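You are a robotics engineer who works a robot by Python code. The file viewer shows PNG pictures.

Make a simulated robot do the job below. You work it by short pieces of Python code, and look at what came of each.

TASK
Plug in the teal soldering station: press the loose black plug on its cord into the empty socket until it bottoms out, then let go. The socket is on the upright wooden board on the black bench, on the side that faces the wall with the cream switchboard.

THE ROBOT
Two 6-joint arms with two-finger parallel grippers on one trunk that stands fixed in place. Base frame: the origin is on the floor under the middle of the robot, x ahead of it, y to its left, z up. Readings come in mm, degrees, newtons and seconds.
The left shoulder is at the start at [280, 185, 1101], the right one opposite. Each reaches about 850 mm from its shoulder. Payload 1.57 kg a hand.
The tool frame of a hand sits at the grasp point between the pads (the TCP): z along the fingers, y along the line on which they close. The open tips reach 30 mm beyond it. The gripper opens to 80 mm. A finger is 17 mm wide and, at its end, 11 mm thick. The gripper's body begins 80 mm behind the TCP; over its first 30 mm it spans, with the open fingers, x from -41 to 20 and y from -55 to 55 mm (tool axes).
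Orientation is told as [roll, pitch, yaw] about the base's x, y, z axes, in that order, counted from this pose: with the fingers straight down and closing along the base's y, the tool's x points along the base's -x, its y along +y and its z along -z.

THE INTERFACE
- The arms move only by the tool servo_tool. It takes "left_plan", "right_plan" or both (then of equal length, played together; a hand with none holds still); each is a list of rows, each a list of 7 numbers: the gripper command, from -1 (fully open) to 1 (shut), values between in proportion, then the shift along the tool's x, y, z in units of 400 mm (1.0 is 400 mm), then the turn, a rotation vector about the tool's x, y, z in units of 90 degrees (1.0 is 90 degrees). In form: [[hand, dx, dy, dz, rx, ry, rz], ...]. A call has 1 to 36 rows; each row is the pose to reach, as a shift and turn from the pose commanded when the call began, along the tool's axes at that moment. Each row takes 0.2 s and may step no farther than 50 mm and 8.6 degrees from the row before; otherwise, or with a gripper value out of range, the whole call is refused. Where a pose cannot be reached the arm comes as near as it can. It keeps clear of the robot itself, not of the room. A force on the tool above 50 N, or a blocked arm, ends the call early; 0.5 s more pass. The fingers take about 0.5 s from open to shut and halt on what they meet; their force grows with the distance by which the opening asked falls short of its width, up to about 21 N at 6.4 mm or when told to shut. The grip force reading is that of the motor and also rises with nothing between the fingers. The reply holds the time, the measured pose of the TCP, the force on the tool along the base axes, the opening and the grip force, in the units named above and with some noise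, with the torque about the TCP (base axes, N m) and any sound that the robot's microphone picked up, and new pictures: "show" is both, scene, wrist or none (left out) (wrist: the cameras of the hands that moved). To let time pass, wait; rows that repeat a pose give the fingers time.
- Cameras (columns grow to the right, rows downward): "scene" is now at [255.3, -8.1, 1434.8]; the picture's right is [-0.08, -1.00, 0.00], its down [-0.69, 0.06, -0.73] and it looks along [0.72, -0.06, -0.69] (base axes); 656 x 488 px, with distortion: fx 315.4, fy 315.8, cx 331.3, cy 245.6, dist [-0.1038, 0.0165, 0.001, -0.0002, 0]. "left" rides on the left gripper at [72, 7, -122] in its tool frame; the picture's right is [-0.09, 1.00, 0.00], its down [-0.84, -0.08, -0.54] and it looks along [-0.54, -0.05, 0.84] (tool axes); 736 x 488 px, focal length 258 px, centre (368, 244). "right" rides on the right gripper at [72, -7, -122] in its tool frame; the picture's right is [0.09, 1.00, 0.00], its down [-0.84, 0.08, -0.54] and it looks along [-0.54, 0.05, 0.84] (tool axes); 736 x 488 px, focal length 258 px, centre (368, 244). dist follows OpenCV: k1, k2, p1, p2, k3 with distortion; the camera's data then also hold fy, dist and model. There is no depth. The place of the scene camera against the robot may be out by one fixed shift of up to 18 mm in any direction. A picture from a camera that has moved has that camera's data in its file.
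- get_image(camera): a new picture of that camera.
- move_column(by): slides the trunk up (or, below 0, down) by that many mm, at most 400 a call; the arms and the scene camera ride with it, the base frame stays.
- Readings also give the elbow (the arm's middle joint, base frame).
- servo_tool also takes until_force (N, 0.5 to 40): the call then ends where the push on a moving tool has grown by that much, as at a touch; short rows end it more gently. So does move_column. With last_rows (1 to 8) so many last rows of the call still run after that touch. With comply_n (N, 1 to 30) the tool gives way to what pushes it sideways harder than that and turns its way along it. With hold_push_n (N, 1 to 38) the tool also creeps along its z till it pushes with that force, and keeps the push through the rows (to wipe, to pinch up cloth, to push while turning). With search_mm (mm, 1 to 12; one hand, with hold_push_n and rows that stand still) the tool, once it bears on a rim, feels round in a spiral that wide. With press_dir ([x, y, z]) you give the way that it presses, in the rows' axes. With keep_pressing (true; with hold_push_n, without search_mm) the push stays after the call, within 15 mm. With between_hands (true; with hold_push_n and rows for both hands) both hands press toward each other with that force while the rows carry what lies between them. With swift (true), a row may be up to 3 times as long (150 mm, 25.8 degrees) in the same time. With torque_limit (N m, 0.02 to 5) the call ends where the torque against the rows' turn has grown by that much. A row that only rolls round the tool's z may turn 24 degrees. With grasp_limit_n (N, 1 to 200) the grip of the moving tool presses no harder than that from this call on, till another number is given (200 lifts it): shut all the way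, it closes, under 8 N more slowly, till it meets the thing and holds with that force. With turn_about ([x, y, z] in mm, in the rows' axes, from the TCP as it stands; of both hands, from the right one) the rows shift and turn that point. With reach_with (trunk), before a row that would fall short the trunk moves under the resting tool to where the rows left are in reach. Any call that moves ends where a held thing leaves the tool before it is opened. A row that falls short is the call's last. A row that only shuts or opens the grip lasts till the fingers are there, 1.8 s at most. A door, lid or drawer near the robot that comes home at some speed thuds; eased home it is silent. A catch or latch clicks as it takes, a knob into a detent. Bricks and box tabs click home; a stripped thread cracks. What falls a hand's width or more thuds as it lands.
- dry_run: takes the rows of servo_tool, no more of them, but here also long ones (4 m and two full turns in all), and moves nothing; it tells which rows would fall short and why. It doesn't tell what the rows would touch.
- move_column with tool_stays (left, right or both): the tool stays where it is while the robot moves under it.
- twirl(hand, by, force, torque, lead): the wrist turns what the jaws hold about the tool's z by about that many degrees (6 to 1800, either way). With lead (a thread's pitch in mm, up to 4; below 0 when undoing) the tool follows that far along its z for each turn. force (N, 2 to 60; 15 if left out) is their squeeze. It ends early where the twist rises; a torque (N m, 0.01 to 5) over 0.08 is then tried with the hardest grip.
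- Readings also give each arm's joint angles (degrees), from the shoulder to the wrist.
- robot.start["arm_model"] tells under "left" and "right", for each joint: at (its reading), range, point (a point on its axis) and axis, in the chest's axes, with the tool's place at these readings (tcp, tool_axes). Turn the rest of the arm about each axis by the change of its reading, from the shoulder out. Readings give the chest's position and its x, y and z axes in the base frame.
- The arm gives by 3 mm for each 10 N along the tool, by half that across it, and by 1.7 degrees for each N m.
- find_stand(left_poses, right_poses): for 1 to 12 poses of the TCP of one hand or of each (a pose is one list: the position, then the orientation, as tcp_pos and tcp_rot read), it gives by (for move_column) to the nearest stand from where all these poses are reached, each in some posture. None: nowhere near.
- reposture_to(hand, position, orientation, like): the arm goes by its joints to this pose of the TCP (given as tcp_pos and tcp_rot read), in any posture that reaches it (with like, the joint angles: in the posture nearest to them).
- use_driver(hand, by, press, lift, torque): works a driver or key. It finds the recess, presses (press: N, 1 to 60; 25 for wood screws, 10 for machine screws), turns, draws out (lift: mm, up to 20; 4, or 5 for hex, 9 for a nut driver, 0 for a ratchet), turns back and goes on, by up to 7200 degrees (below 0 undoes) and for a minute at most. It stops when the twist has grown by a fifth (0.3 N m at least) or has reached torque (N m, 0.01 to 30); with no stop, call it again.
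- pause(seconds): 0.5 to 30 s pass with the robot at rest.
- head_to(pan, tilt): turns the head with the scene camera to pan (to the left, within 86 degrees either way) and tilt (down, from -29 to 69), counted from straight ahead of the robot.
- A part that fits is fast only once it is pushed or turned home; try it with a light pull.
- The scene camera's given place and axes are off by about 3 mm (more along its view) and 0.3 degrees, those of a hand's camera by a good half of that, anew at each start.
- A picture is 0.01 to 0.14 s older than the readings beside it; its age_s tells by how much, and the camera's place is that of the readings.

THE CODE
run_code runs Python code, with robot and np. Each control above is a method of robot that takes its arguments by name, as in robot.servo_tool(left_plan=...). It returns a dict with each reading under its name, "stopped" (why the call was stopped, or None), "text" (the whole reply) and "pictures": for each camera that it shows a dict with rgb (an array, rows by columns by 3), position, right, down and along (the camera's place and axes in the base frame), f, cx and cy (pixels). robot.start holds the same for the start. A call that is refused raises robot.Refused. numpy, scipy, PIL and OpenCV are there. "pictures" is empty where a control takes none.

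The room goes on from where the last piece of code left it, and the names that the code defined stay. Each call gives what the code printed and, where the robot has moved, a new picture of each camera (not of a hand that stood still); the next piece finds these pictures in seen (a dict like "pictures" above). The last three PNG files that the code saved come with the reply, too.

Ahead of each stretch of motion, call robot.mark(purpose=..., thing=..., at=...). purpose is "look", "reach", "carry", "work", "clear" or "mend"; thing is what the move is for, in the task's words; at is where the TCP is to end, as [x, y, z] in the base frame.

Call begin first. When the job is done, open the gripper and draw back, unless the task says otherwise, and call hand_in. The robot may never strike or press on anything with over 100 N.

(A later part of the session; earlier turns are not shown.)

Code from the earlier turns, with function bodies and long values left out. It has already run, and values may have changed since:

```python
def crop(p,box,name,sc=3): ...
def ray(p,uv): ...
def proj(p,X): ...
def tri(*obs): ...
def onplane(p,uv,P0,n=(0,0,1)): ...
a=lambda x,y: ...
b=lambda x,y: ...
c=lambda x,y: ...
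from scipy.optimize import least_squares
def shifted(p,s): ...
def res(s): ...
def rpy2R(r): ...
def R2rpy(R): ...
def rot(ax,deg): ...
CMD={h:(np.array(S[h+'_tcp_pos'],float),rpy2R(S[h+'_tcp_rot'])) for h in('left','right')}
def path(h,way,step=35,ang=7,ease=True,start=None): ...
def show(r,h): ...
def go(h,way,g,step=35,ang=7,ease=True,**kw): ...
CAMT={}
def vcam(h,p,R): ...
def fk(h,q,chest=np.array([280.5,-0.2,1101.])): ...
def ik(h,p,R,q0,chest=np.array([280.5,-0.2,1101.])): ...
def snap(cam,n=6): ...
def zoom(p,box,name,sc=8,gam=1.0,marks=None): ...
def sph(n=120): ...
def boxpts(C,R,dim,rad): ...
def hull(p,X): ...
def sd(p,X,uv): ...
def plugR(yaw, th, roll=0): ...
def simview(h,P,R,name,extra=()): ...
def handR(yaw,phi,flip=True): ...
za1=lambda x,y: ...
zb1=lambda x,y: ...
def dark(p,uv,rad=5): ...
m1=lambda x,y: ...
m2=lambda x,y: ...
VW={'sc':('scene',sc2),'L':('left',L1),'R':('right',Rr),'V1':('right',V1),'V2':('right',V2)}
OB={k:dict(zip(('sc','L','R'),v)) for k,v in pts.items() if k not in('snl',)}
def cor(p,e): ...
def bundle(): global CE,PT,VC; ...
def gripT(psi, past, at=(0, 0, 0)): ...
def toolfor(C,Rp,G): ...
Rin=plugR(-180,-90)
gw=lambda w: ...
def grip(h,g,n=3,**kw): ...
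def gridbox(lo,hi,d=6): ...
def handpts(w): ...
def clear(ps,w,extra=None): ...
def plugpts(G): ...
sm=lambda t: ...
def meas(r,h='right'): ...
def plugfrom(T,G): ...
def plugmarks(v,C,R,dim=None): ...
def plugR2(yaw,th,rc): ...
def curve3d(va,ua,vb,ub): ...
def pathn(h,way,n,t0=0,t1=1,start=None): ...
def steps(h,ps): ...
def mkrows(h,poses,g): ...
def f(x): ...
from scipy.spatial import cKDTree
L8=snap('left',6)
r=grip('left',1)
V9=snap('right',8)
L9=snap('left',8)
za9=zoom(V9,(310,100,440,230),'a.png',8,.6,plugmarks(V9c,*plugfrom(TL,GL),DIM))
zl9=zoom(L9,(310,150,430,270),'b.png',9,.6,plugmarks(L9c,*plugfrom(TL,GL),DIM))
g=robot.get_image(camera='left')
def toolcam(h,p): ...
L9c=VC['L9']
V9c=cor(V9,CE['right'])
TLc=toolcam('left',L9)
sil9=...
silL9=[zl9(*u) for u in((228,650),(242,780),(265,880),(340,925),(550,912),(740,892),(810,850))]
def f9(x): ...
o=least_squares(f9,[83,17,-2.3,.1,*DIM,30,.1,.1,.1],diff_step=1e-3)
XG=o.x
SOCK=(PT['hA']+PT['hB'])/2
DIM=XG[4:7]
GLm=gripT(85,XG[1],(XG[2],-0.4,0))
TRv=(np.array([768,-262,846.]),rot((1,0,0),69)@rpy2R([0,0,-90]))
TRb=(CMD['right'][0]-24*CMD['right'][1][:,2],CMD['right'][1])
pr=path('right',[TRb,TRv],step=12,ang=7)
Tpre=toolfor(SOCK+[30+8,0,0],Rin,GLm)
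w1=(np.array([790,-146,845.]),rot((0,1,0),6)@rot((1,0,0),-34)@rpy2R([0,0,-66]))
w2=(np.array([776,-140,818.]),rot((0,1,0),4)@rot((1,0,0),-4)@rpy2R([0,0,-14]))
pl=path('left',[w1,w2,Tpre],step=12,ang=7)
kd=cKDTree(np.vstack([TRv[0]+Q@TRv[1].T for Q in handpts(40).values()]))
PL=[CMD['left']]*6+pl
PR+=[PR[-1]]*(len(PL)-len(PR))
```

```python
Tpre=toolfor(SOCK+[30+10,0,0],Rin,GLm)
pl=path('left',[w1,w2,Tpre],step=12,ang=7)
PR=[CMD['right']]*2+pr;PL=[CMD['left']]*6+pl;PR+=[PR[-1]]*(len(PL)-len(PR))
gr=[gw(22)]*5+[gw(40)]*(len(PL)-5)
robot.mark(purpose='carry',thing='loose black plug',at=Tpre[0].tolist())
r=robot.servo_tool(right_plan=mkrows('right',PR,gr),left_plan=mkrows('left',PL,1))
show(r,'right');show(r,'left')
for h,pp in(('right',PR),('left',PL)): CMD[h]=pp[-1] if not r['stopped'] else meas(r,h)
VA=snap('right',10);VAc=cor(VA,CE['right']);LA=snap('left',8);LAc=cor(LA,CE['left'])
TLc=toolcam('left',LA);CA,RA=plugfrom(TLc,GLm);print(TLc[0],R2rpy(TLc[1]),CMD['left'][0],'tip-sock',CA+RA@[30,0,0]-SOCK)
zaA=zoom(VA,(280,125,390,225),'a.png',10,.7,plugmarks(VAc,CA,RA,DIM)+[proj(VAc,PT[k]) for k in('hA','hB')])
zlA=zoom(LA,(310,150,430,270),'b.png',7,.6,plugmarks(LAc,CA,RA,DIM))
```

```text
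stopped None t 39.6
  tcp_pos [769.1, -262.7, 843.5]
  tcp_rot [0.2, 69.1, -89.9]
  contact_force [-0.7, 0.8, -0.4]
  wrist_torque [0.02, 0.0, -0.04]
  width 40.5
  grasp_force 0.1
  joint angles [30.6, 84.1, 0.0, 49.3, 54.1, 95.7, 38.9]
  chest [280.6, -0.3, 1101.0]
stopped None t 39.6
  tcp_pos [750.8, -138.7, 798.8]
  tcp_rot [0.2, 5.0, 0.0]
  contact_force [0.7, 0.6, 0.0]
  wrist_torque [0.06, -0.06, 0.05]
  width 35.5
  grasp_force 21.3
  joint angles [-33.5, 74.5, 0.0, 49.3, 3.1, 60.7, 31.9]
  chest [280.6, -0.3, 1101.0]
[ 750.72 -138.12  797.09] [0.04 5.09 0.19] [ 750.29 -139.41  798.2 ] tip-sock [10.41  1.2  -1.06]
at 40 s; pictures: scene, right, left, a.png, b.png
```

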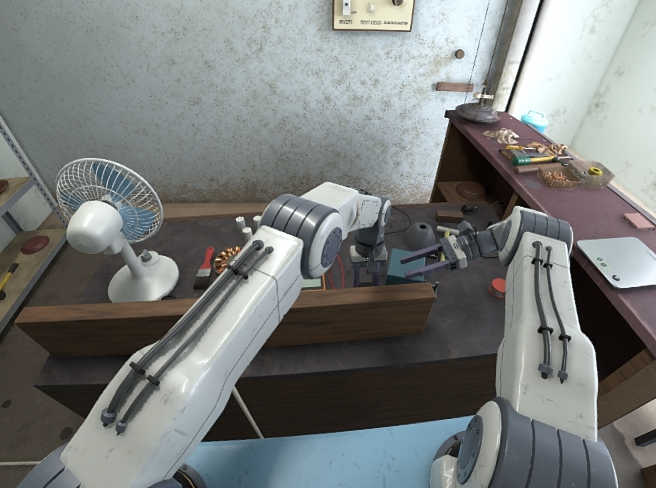

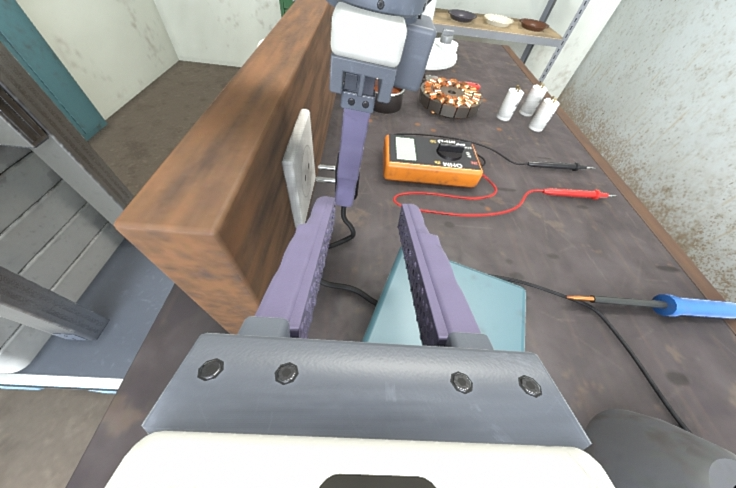

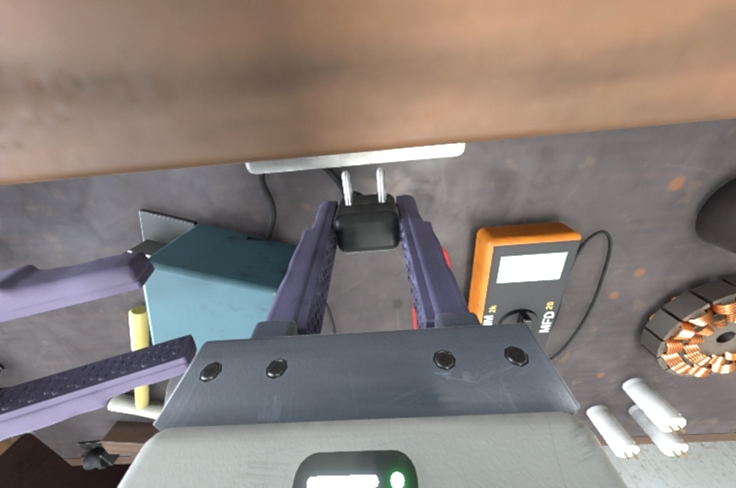

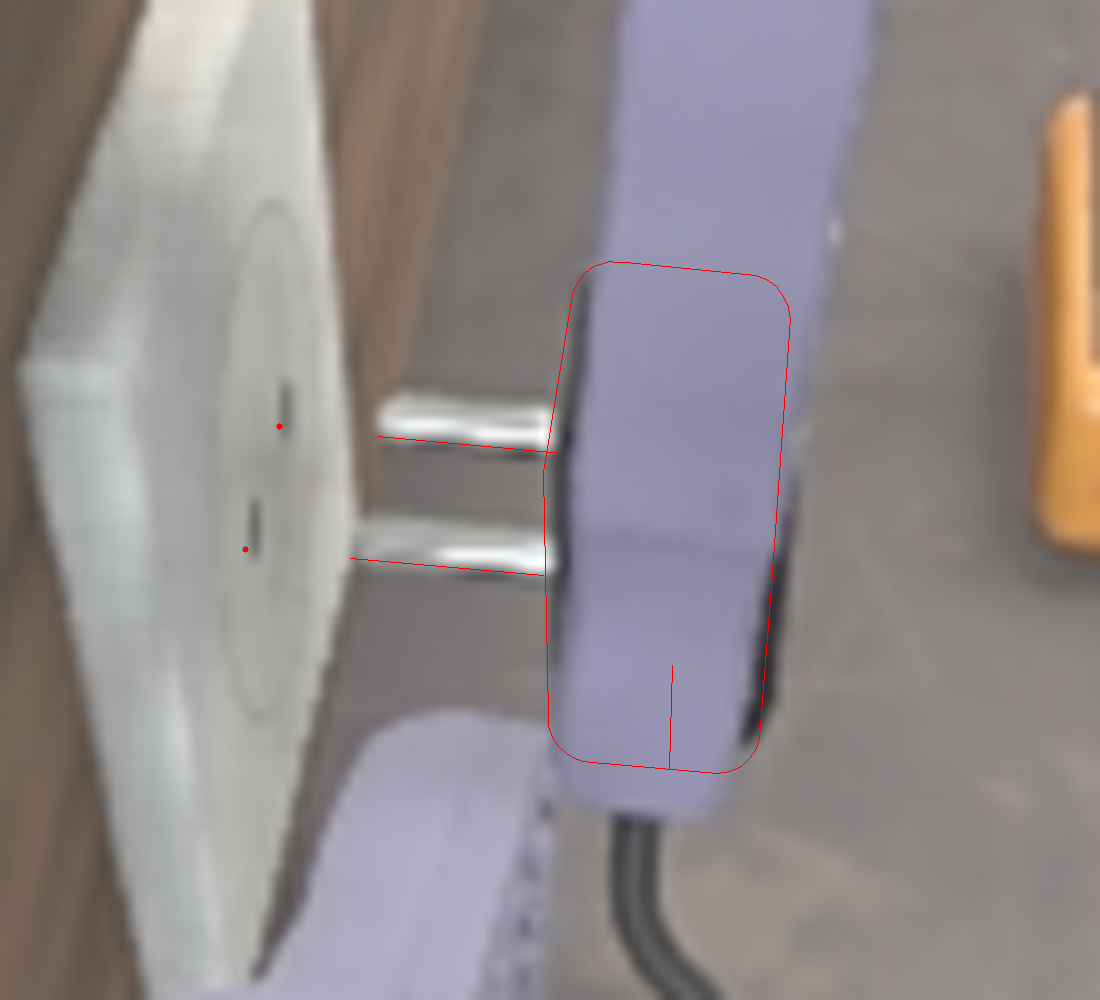

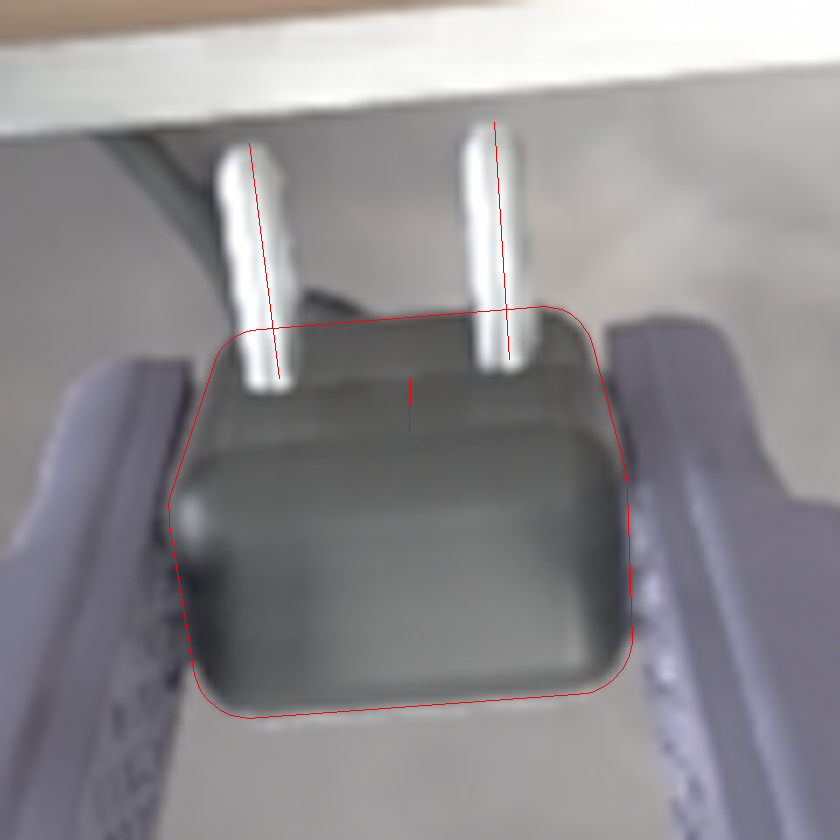

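```python
zp=zoom(LA,(235,130,475,215),'a.png',6,1)
g=LA['rgb']
def edge(p0,p1,ch=2):
    from scipy.ndimage import map_coordinates
    t=np.linspace(0,1,200);P=np.outer(1-t,p0)+np.outer(t,p1);v=map_coordinates(g[...,ch],[P[:,1],P[:,0]],order=3)
    return P[np.abs(np.gradient(v)).argmax()]
e1=edge((240,167.5),(254,166.3));e2=edge((458,148.3),(472,147.1));print(e1,e2)
for z in(821,823,825):
    A,B=onplane(LAc,e1,z),onplane(LAc,e2,z);print(z,A,B,(A+B)[1]/2,(B-A)[1])
pins=[]
for v_ in(180,188):
    a_=(edge((336,v_),(346,v_))+edge((347,v_),(356,v_)))/2;b_=(edge((371,v_-2),(380,v_-2))+edge((381,v_-2),(390,v_-2)))/2
    A,B=onplane(LAc,a_,783.5),onplane(LAc,b_,783.5);print(A,B,(A+B)[1]/2,(B-A)[1]);pins.append((A+B)[1]/2)
yp=np.mean(pins)
for u,dy in(((286,408),9.5),((255,530),-9.5)):print('hole',onplane(VAc,zaA(*u),np.array([0,SOCK[1]+dy,0]),(0,1,0)))
for u,dy in(((405,420),9.5),((540,433),9.5),((385,543),-9.5),((540,558),-9.5)):print('pin',onplane(VAc,zaA(*u),np.array([0,yp+dy,0]),(0,1,0)))
zoom(VA,(298,157,342,190),'b.png',24,1)
```

```text
[245.7  167.01] [464.47 147.75]
821 [ 706.7  -182.49  821.  ] [706.55 -96.5  821.  ] -139.4942607790286 85.9926069321037
823 [ 706.39 -181.52  823.  ] [706.25 -97.16 823.  ] -139.33945240240445 84.35251259159182
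825 [ 706.08 -180.54  825.  ] [705.94 -97.83 825.  ] -139.1846440257803 82.71241825107995
[ 723.81 -148.33  783.5 ] [ 724.27 -129.27  783.5 ] -138.7967850091611 19.058069728159637
[ 728.3  -148.28  783.5 ] [ 728.73 -129.17  783.5 ] -138.72501434726433 19.101833302176402
hole [ 709.62 -129.51  786.86]
hole [ 709.77 -148.51  786.84]
pin [ 721.58 -129.26  786.54]
pin [ 735.3  -129.26  786.47]
pin [ 722.26 -148.26  786.46]
pin [ 737.34 -148.26  786.31]
at 40 s; pictures: a.png, b.png
```

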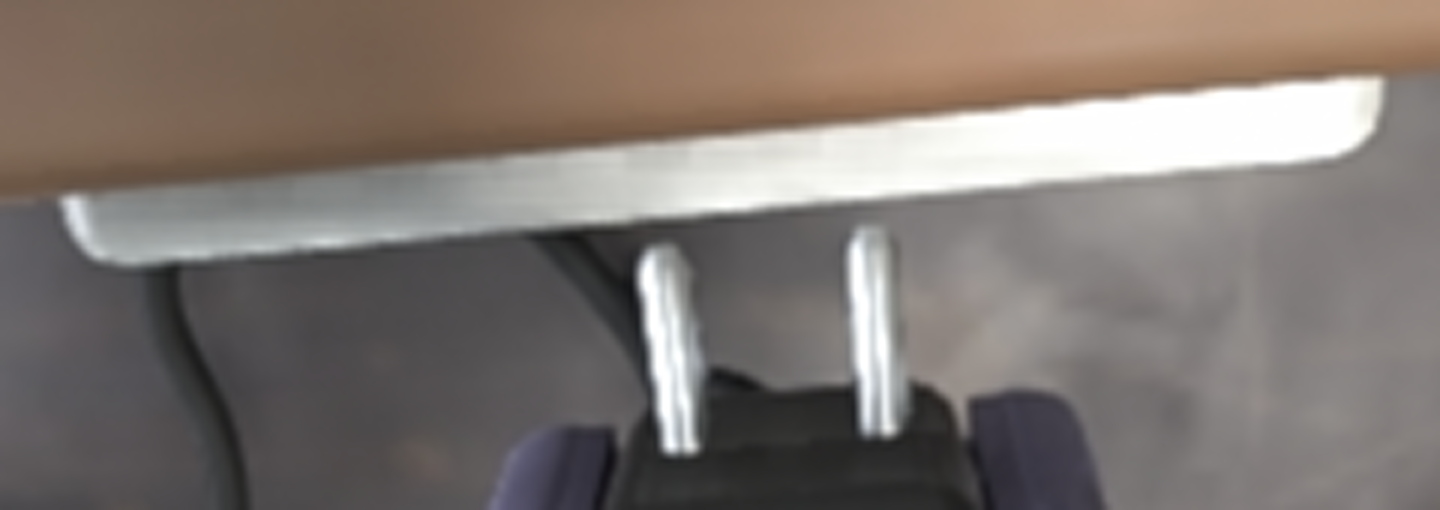

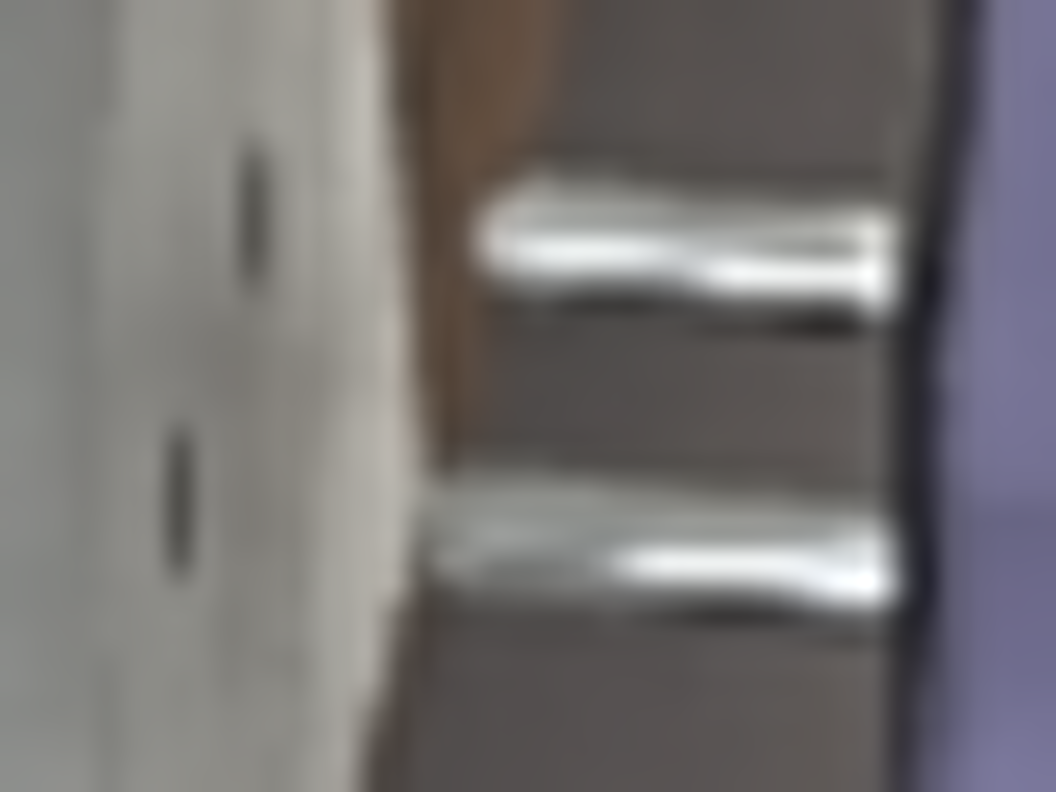

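```python
P0,RL=CMD['left']
robot.mark(purpose='work',thing='loose black plug into the empty socket',at=(P0+[-29.5,-.5,.6]).tolist())
r=go('left',[(P0+[-6,-.5,.6],RL),(P0+[-29,-.5,.6],RL)],1,step=2,ease=False,until_force=9)
def look(tag=''):
    global VB,LB,VBc,LBc,TLc,CB,RB,zaB,zlB
    VB=snap('right',10);VBc=cor(VB,CE['right']);LB=snap('left',8);LBc=cor(LB,CE['left'])
    TLc=toolcam('left',LB);CB,RB=plugfrom(TLc,GLm);print(TLc[0],R2rpy(TLc[1]),'tip-sock',CB+RB@[30,0,0]-SOCK)
    zaB=zoom(VB,(280,125,390,225),'a.png',10,.7)
    zlB=zoom(LB,(310,150,430,270),'b.png',7,.6,plugmarks(LBc,CB,RB,DIM))
look();print([l for l in r['text'].split('\n') if 'sound' in l or 'heard' in l])
```

```text
stopped stopped in row 15 (left hand): the force on the tool changed by as much as was asked; the commanded pose now lies on the row's line, as far along as the tool got t 43.2
  tcp_pos [727.9, -140.0, 799.3]
  tcp_rot [0.1, 4.9, 0.0]
  contact_force [0.6, 1.5, 0.6]
  wrist_torque [0.02, -0.11, 0.04]
  width 35.5
  grasp_force 20.8
  joint angles [-34.8, 70.0, 0.0, 59.2, 3.4, 55.0, 32.9]
  chest [280.4, -0.3, 1101.0]
[ 727.18 -140.28  797.72] [-0.02  4.88  0.16] tip-sock [-13.08  -0.96  -0.54]
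[]
at 43 s; pictures: scene, left, a.png, b.png
```

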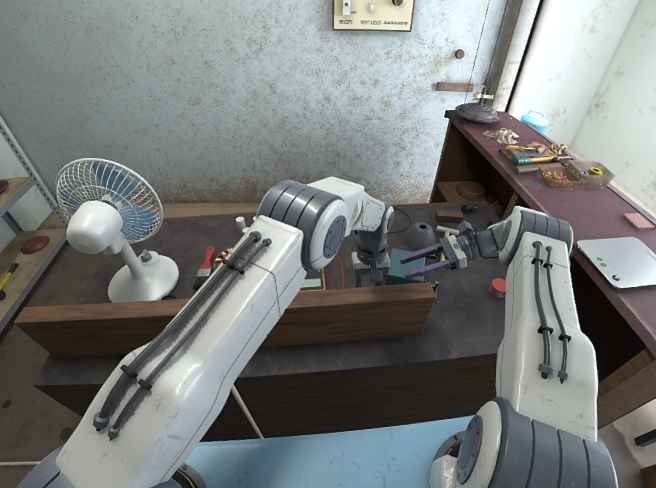

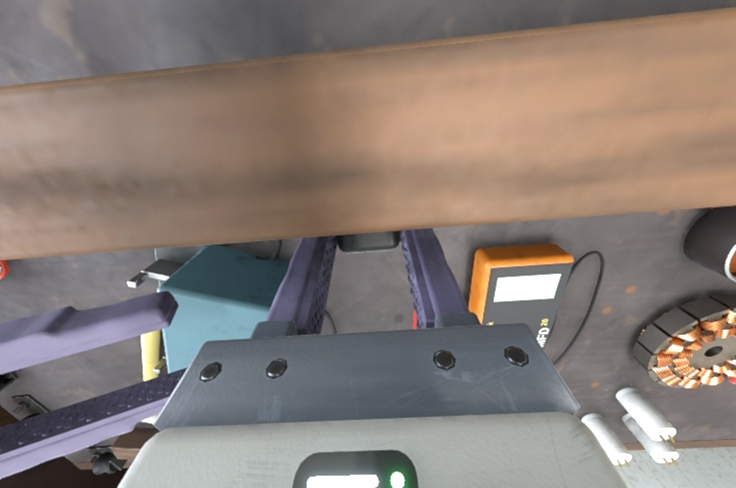

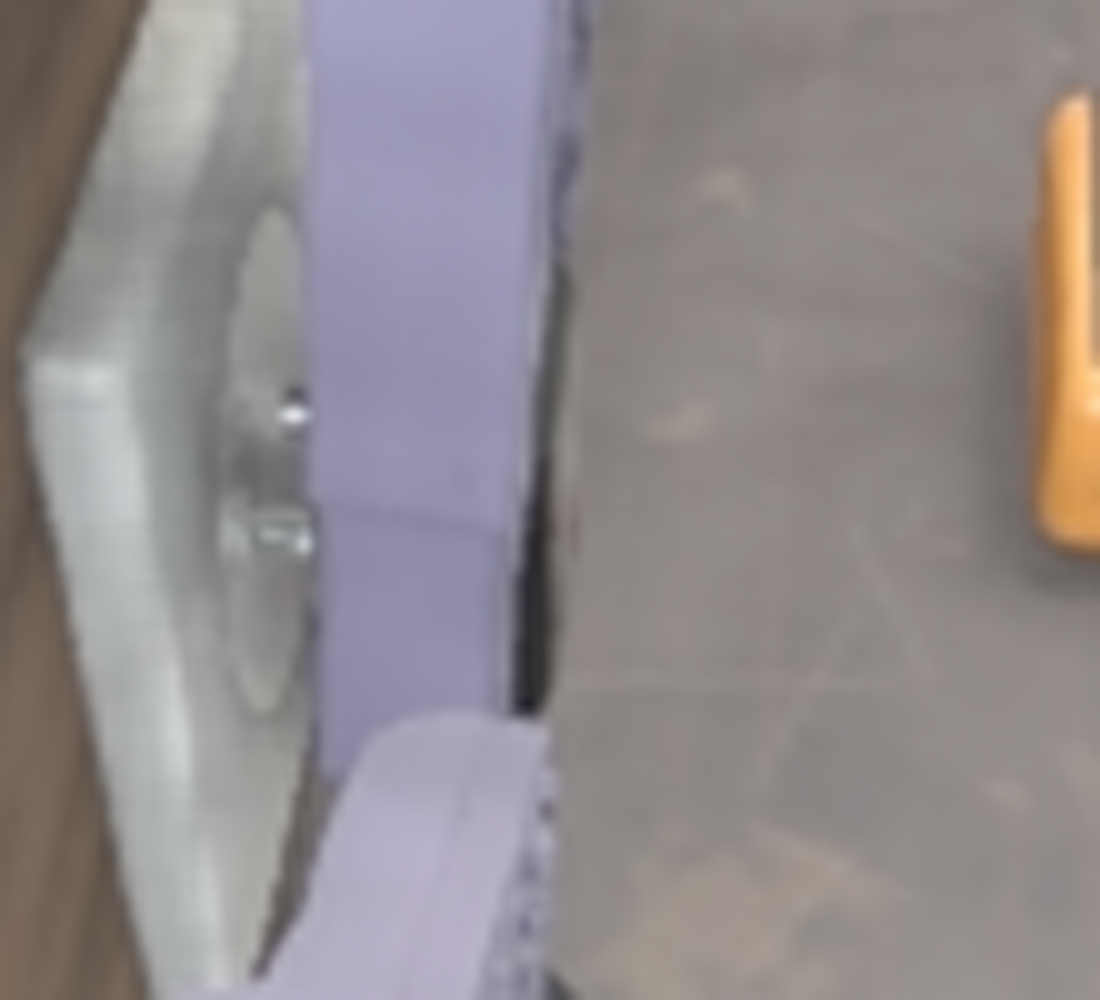

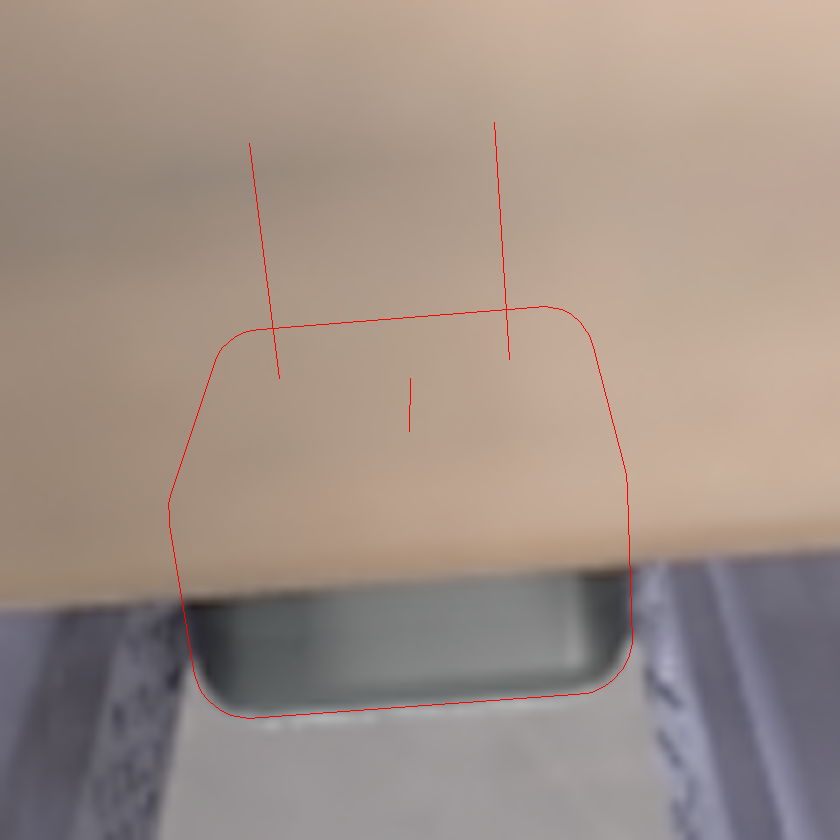

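```python
CMD['left']=(np.array([727.9,P0[1]-.5,P0[2]+.6]),RL)
def push(d,n,hold=3,**kw):
    p,R=CMD['left'];ps=[(p+np.array(d)*min(1,(i+1)/n),R) for i in range(n+hold)]
    r=robot.servo_tool(left_plan=mkrows('left',ps,1),**kw);show(r,'left')
    CMD['left']=ps[-1] if not r['stopped'] else (np.array([r['left_tcp_pos'][0],*ps[-1][0][1:]]),R)
    print([l for l in r['text'].split('\n') if not l.startswith(('left_','right_','chest','head','trunk','time'))]);return r
r=push([-10,0,0],8,until_force=34)
look()
```

```text
stopped None t 45.6
  tcp_pos [725.8, -140.2, 799.4]
  tcp_rot [-0.1, 4.0, 0.1]
  contact_force [18.3, 1.4, -3.0]
  wrist_torque [0.04, -0.17, 0.03]
  width 35.5
  grasp_force 20.8
  joint angles [-35.1, 68.7, 0.0, 61.8, 3.0, 52.8, 33.4]
  chest [281.1, -0.5, 1100.1]
["left joints allow a turn about the tool's z of: [200.0, -140.0]"]
[ 725.16 -140.22  798.75] [-0.17  3.95  0.22] tip-sock [-14.87  -0.98  -0.02]
at 46 s; pictures: scene, a.png, b.png
```

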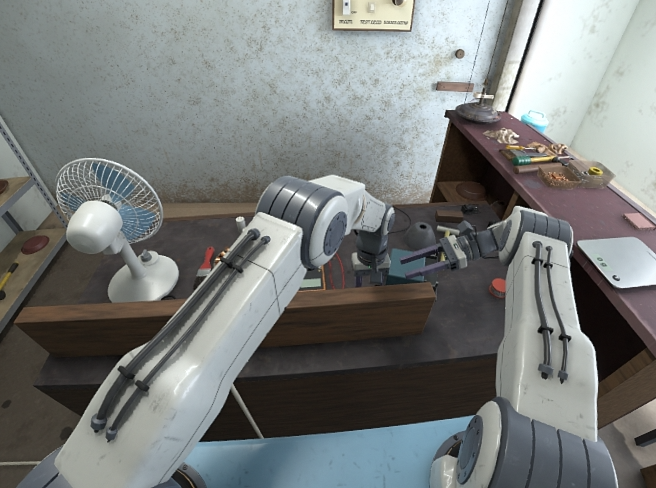

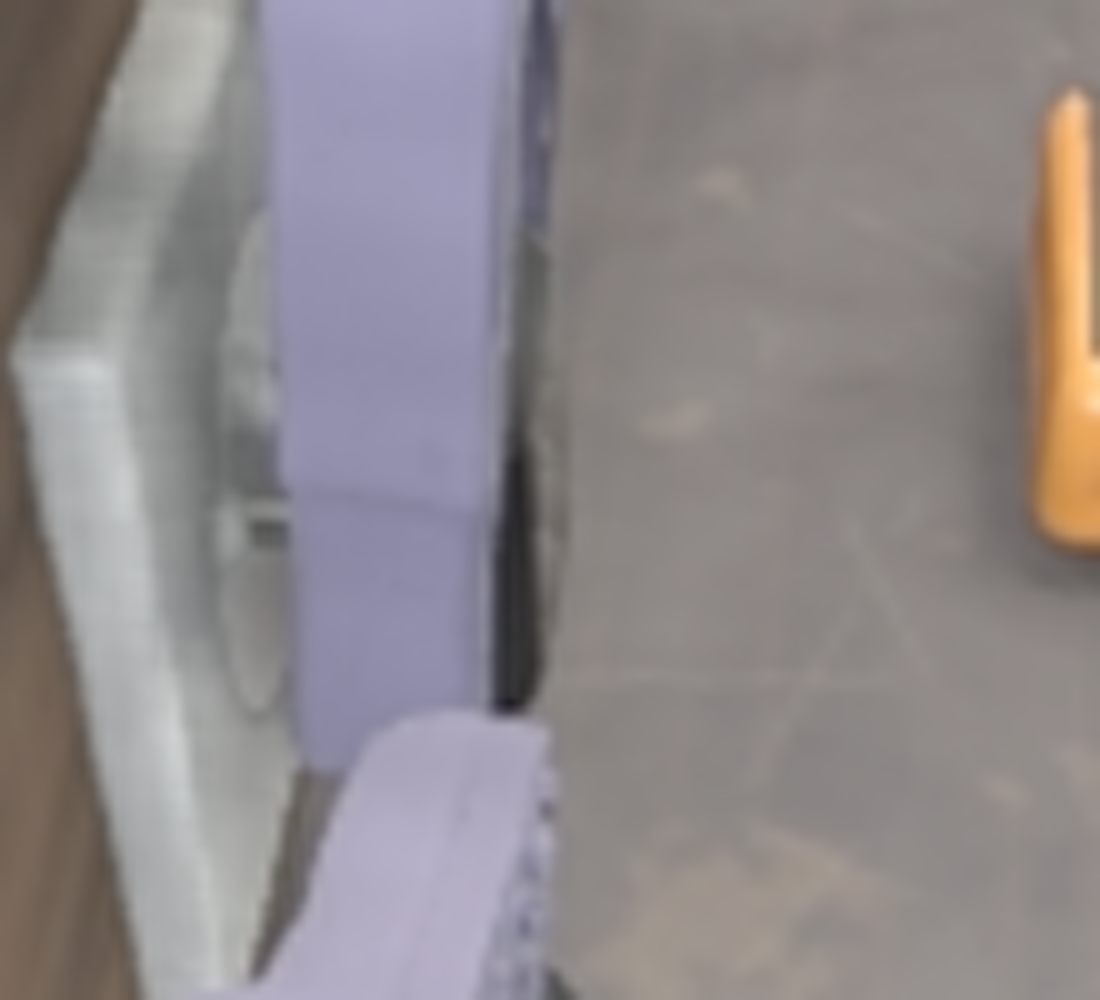

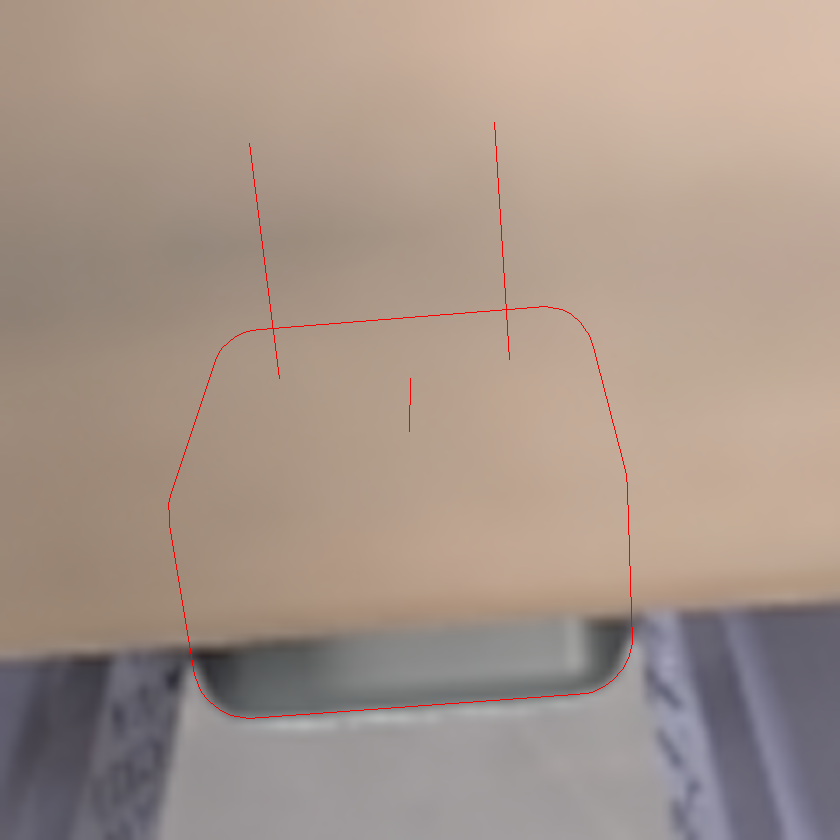

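```python
r=push([-8,0,-.6],7,until_force=17)
look()
```

```text
stopped None t 47.8
  tcp_pos [719.7, -139.1, 800.3]
  tcp_rot [-0.2, 3.9, 0.2]
  contact_force [22.0, 0.8, 1.5]
  wrist_torque [0.1, -0.2, 0.05]
  width 35.5
  grasp_force 20.7
  joint angles [-35.5, 67.5, 0.0, 64.4, 3.1, 51.1, 33.7]
  chest [281.1, -0.4, 1100.2]
["left joints allow a turn about the tool's z of: [200.0, -140.0]"]
[ 719.73 -139.98  800.2 ] [-0.22  3.83  0.26] tip-sock [-20.27  -0.77   1.35]
at 48 s; pictures: scene, left, a.png, b.png
```

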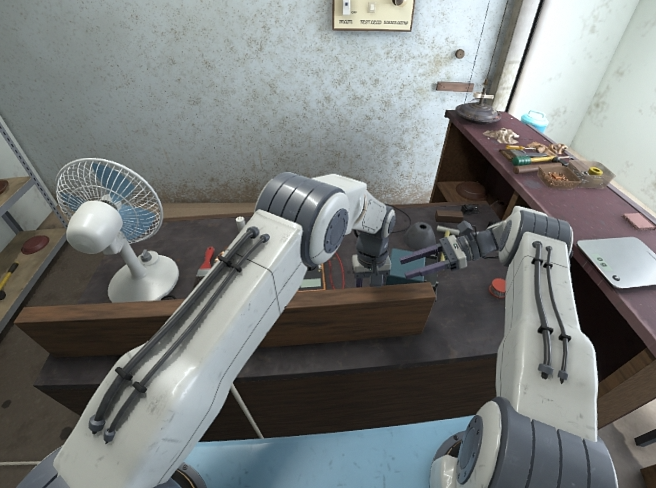

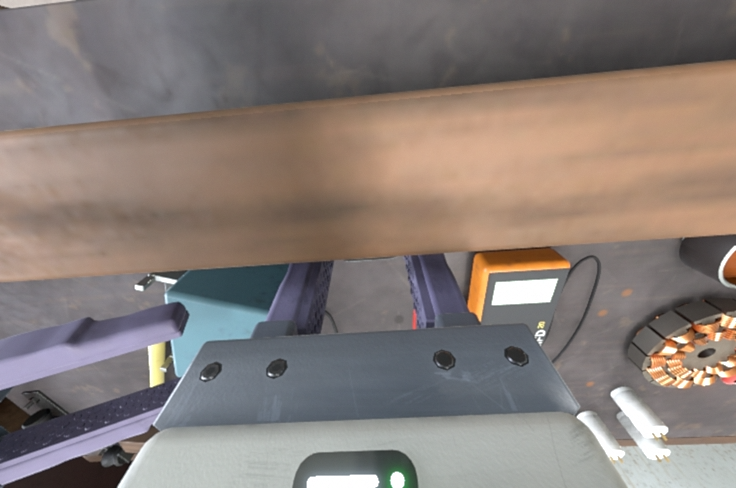

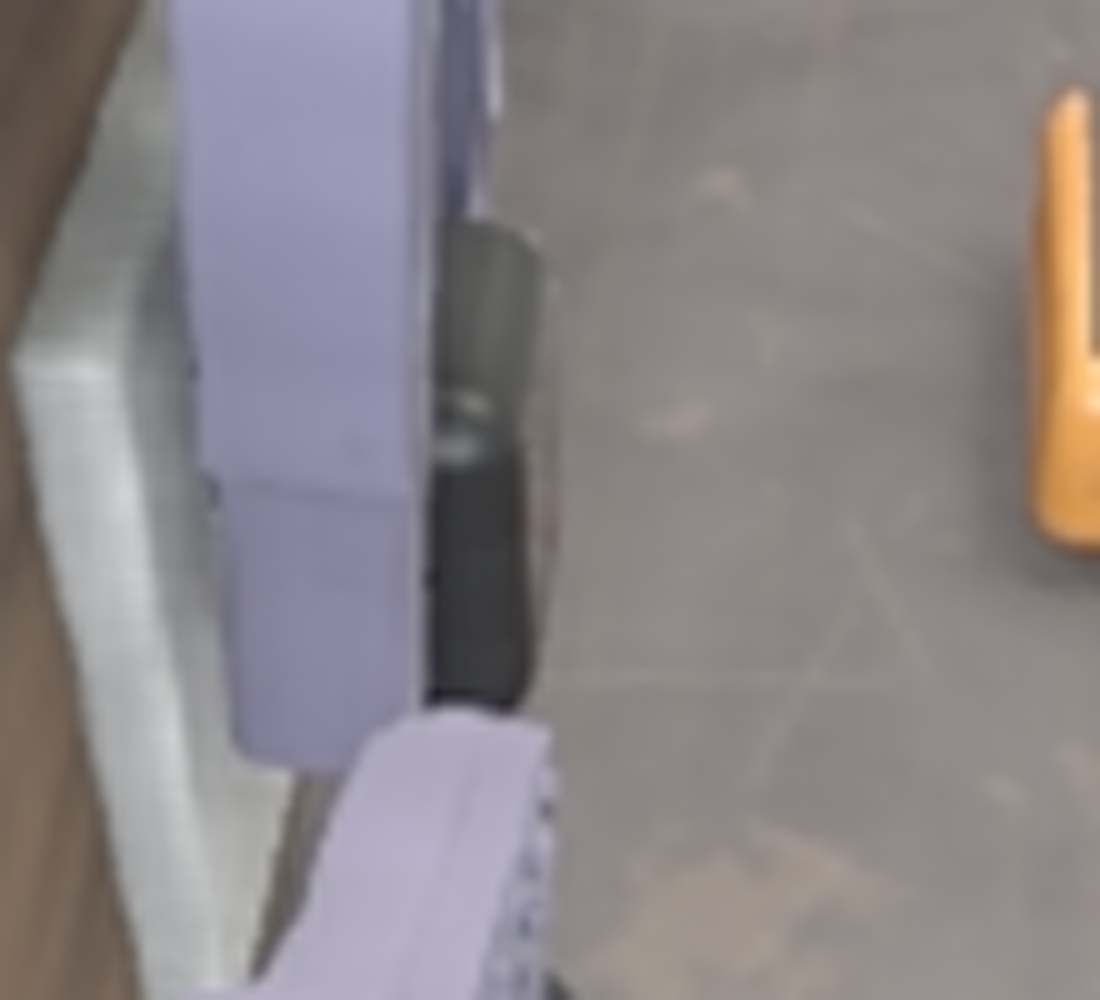

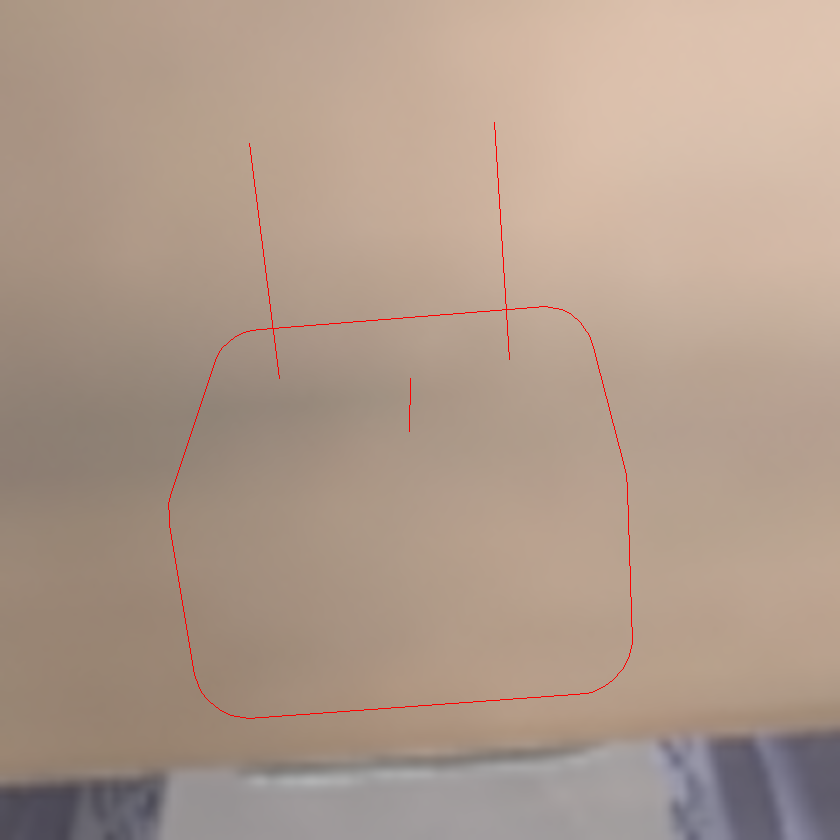

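```python
VB_prev=VB
pc,_=CMD['left'];y0=-139.6;RP=rpy2R([0,8,0])
ps=[(np.array([715,y0,pc[2]]),RL),(np.array([720,y0,799]),RL),(np.array([720,y0,799]),RL),(np.array([720.5,y0,799]),RL),(np.array([721,y0,799]),RL)]
gs=[1,1,gw(48),gw(48),gw(48)]
p2=path('left',[([752,y0,810.5],RP)],step=9,start=ps[-1]);ps+=p2;gs+=[gw(48)]*len(p2)
robot.mark(purpose='work',thing='press the black plug home from behind',at=[741,y0,810.5])
r=robot.servo_tool(left_plan=mkrows('left',ps,gs));show(r,'left');CMD['left']=ps[-1]
look()
Cn=SOCK+[11,0,0]
zlB=zoom(LB,(310,140,430,260),'b.png',8,.6,[hull(LBc,boxpts(Cn,Rin,DIM,4.5))[0]])
```

```text
stopped None t 50.8
  tcp_pos [752.1, -139.3, 811.2]
  tcp_rot [0.2, 8.0, 0.1]
  contact_force [1.2, -0.3, 0.2]
  wrist_torque [-0.01, 0.01, 0.0]
  width 47.5
  grasp_force 0.1
  joint angles [-32.8, 76.1, 0.0, 43.2, 4.5, 67.6, 30.9]
  chest [279.7, -0.4, 1100.6]
[ 752.51 -137.93  810.63] [0.09 7.93 0.2 ] tip-sock [11.55  1.4  14.06]
at 51 s; pictures: scene, left, a.png, b.png
```

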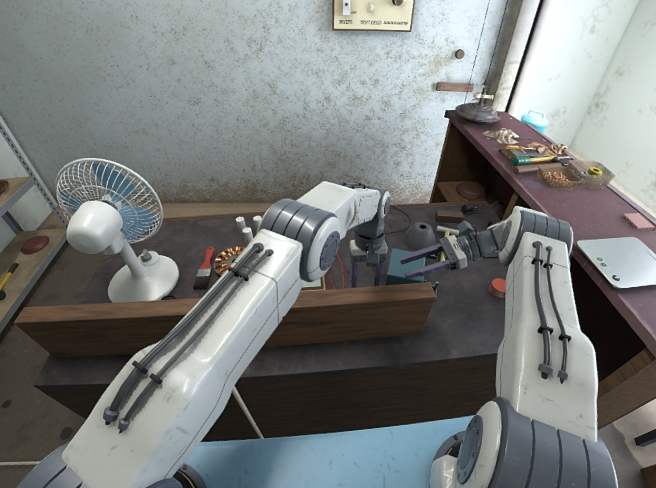

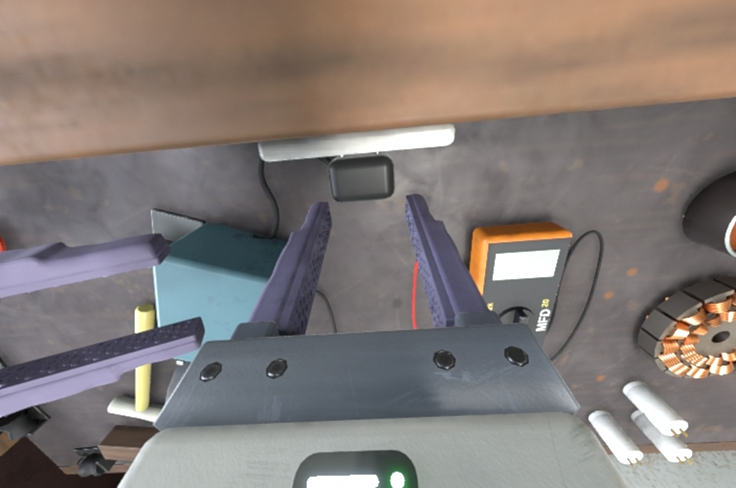

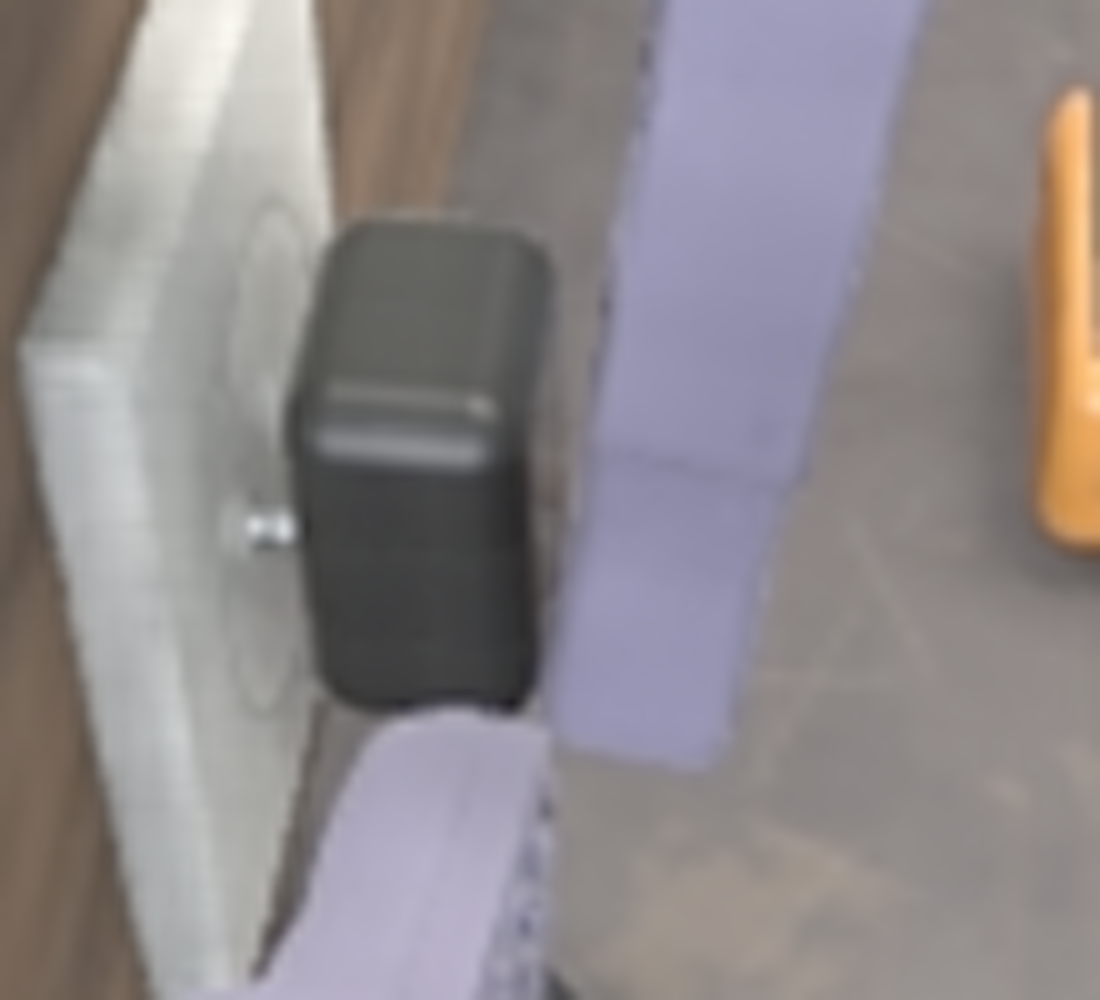

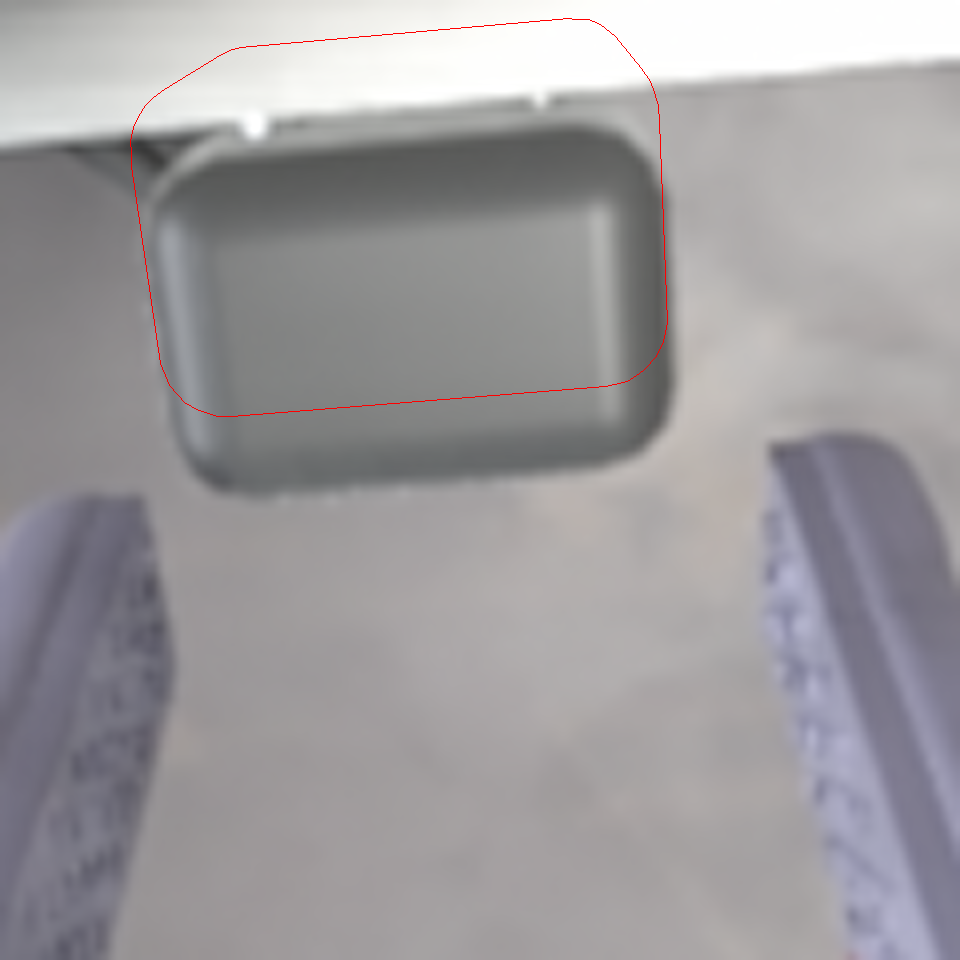

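```python
LB1,LB1c,VB1=LB,LBc,VB
p,R=CMD['left']
ps=[(p,R)]*2+[(p+np.array([-24,-.6,-1.5])*(i+1)/14,R) for i in range(14)];ps+=[ps[-1]]*2
r=robot.servo_tool(left_plan=mkrows('left',ps,gw(13)),until_force=38);show(r,'left');print(r['text'].split('\n')[-3:])
CMD['left']=ps[-1] if not r['stopped'] else (np.array([r['left_tcp_pos'][0],*ps[8][0][1:]]),R)
look()
zlB=zoom(LB,(310,140,430,260),'b.png',8,.6,[hull(LBc,boxpts(Cn,Rin,DIM,4.5))[0]])
```

```text
stopped None t 54.8
  tcp_pos [743.5, -141.4, 812.4]
  tcp_rot [-0.3, 5.0, 0.2]
  contact_force [30.8, 1.0, -0.5]
  wrist_torque [0.05, -0.91, -0.02]
  width 12.5
  grasp_force 0.0
  joint angles [-33.9, 70.7, 0.0, 54.4, 3.5, 58.9, 32.1]
  chest [280.3, 0.3, 1100.1]
['chest axes: [[1.0, 0.0001, -0.001], [-0.0001, 1.0, 0.0001], [0.001, -0.0001, 1.0]]', 'head pan, tilt: [-4.8, 43.5]', 'heard: snap']
[ 742.96 -140.78  811.22] [-0.47  4.84  0.01] tip-sock [ 2.71 -1.51 12.93]
at 55 s; pictures: scene, left, a.png, b.png
```

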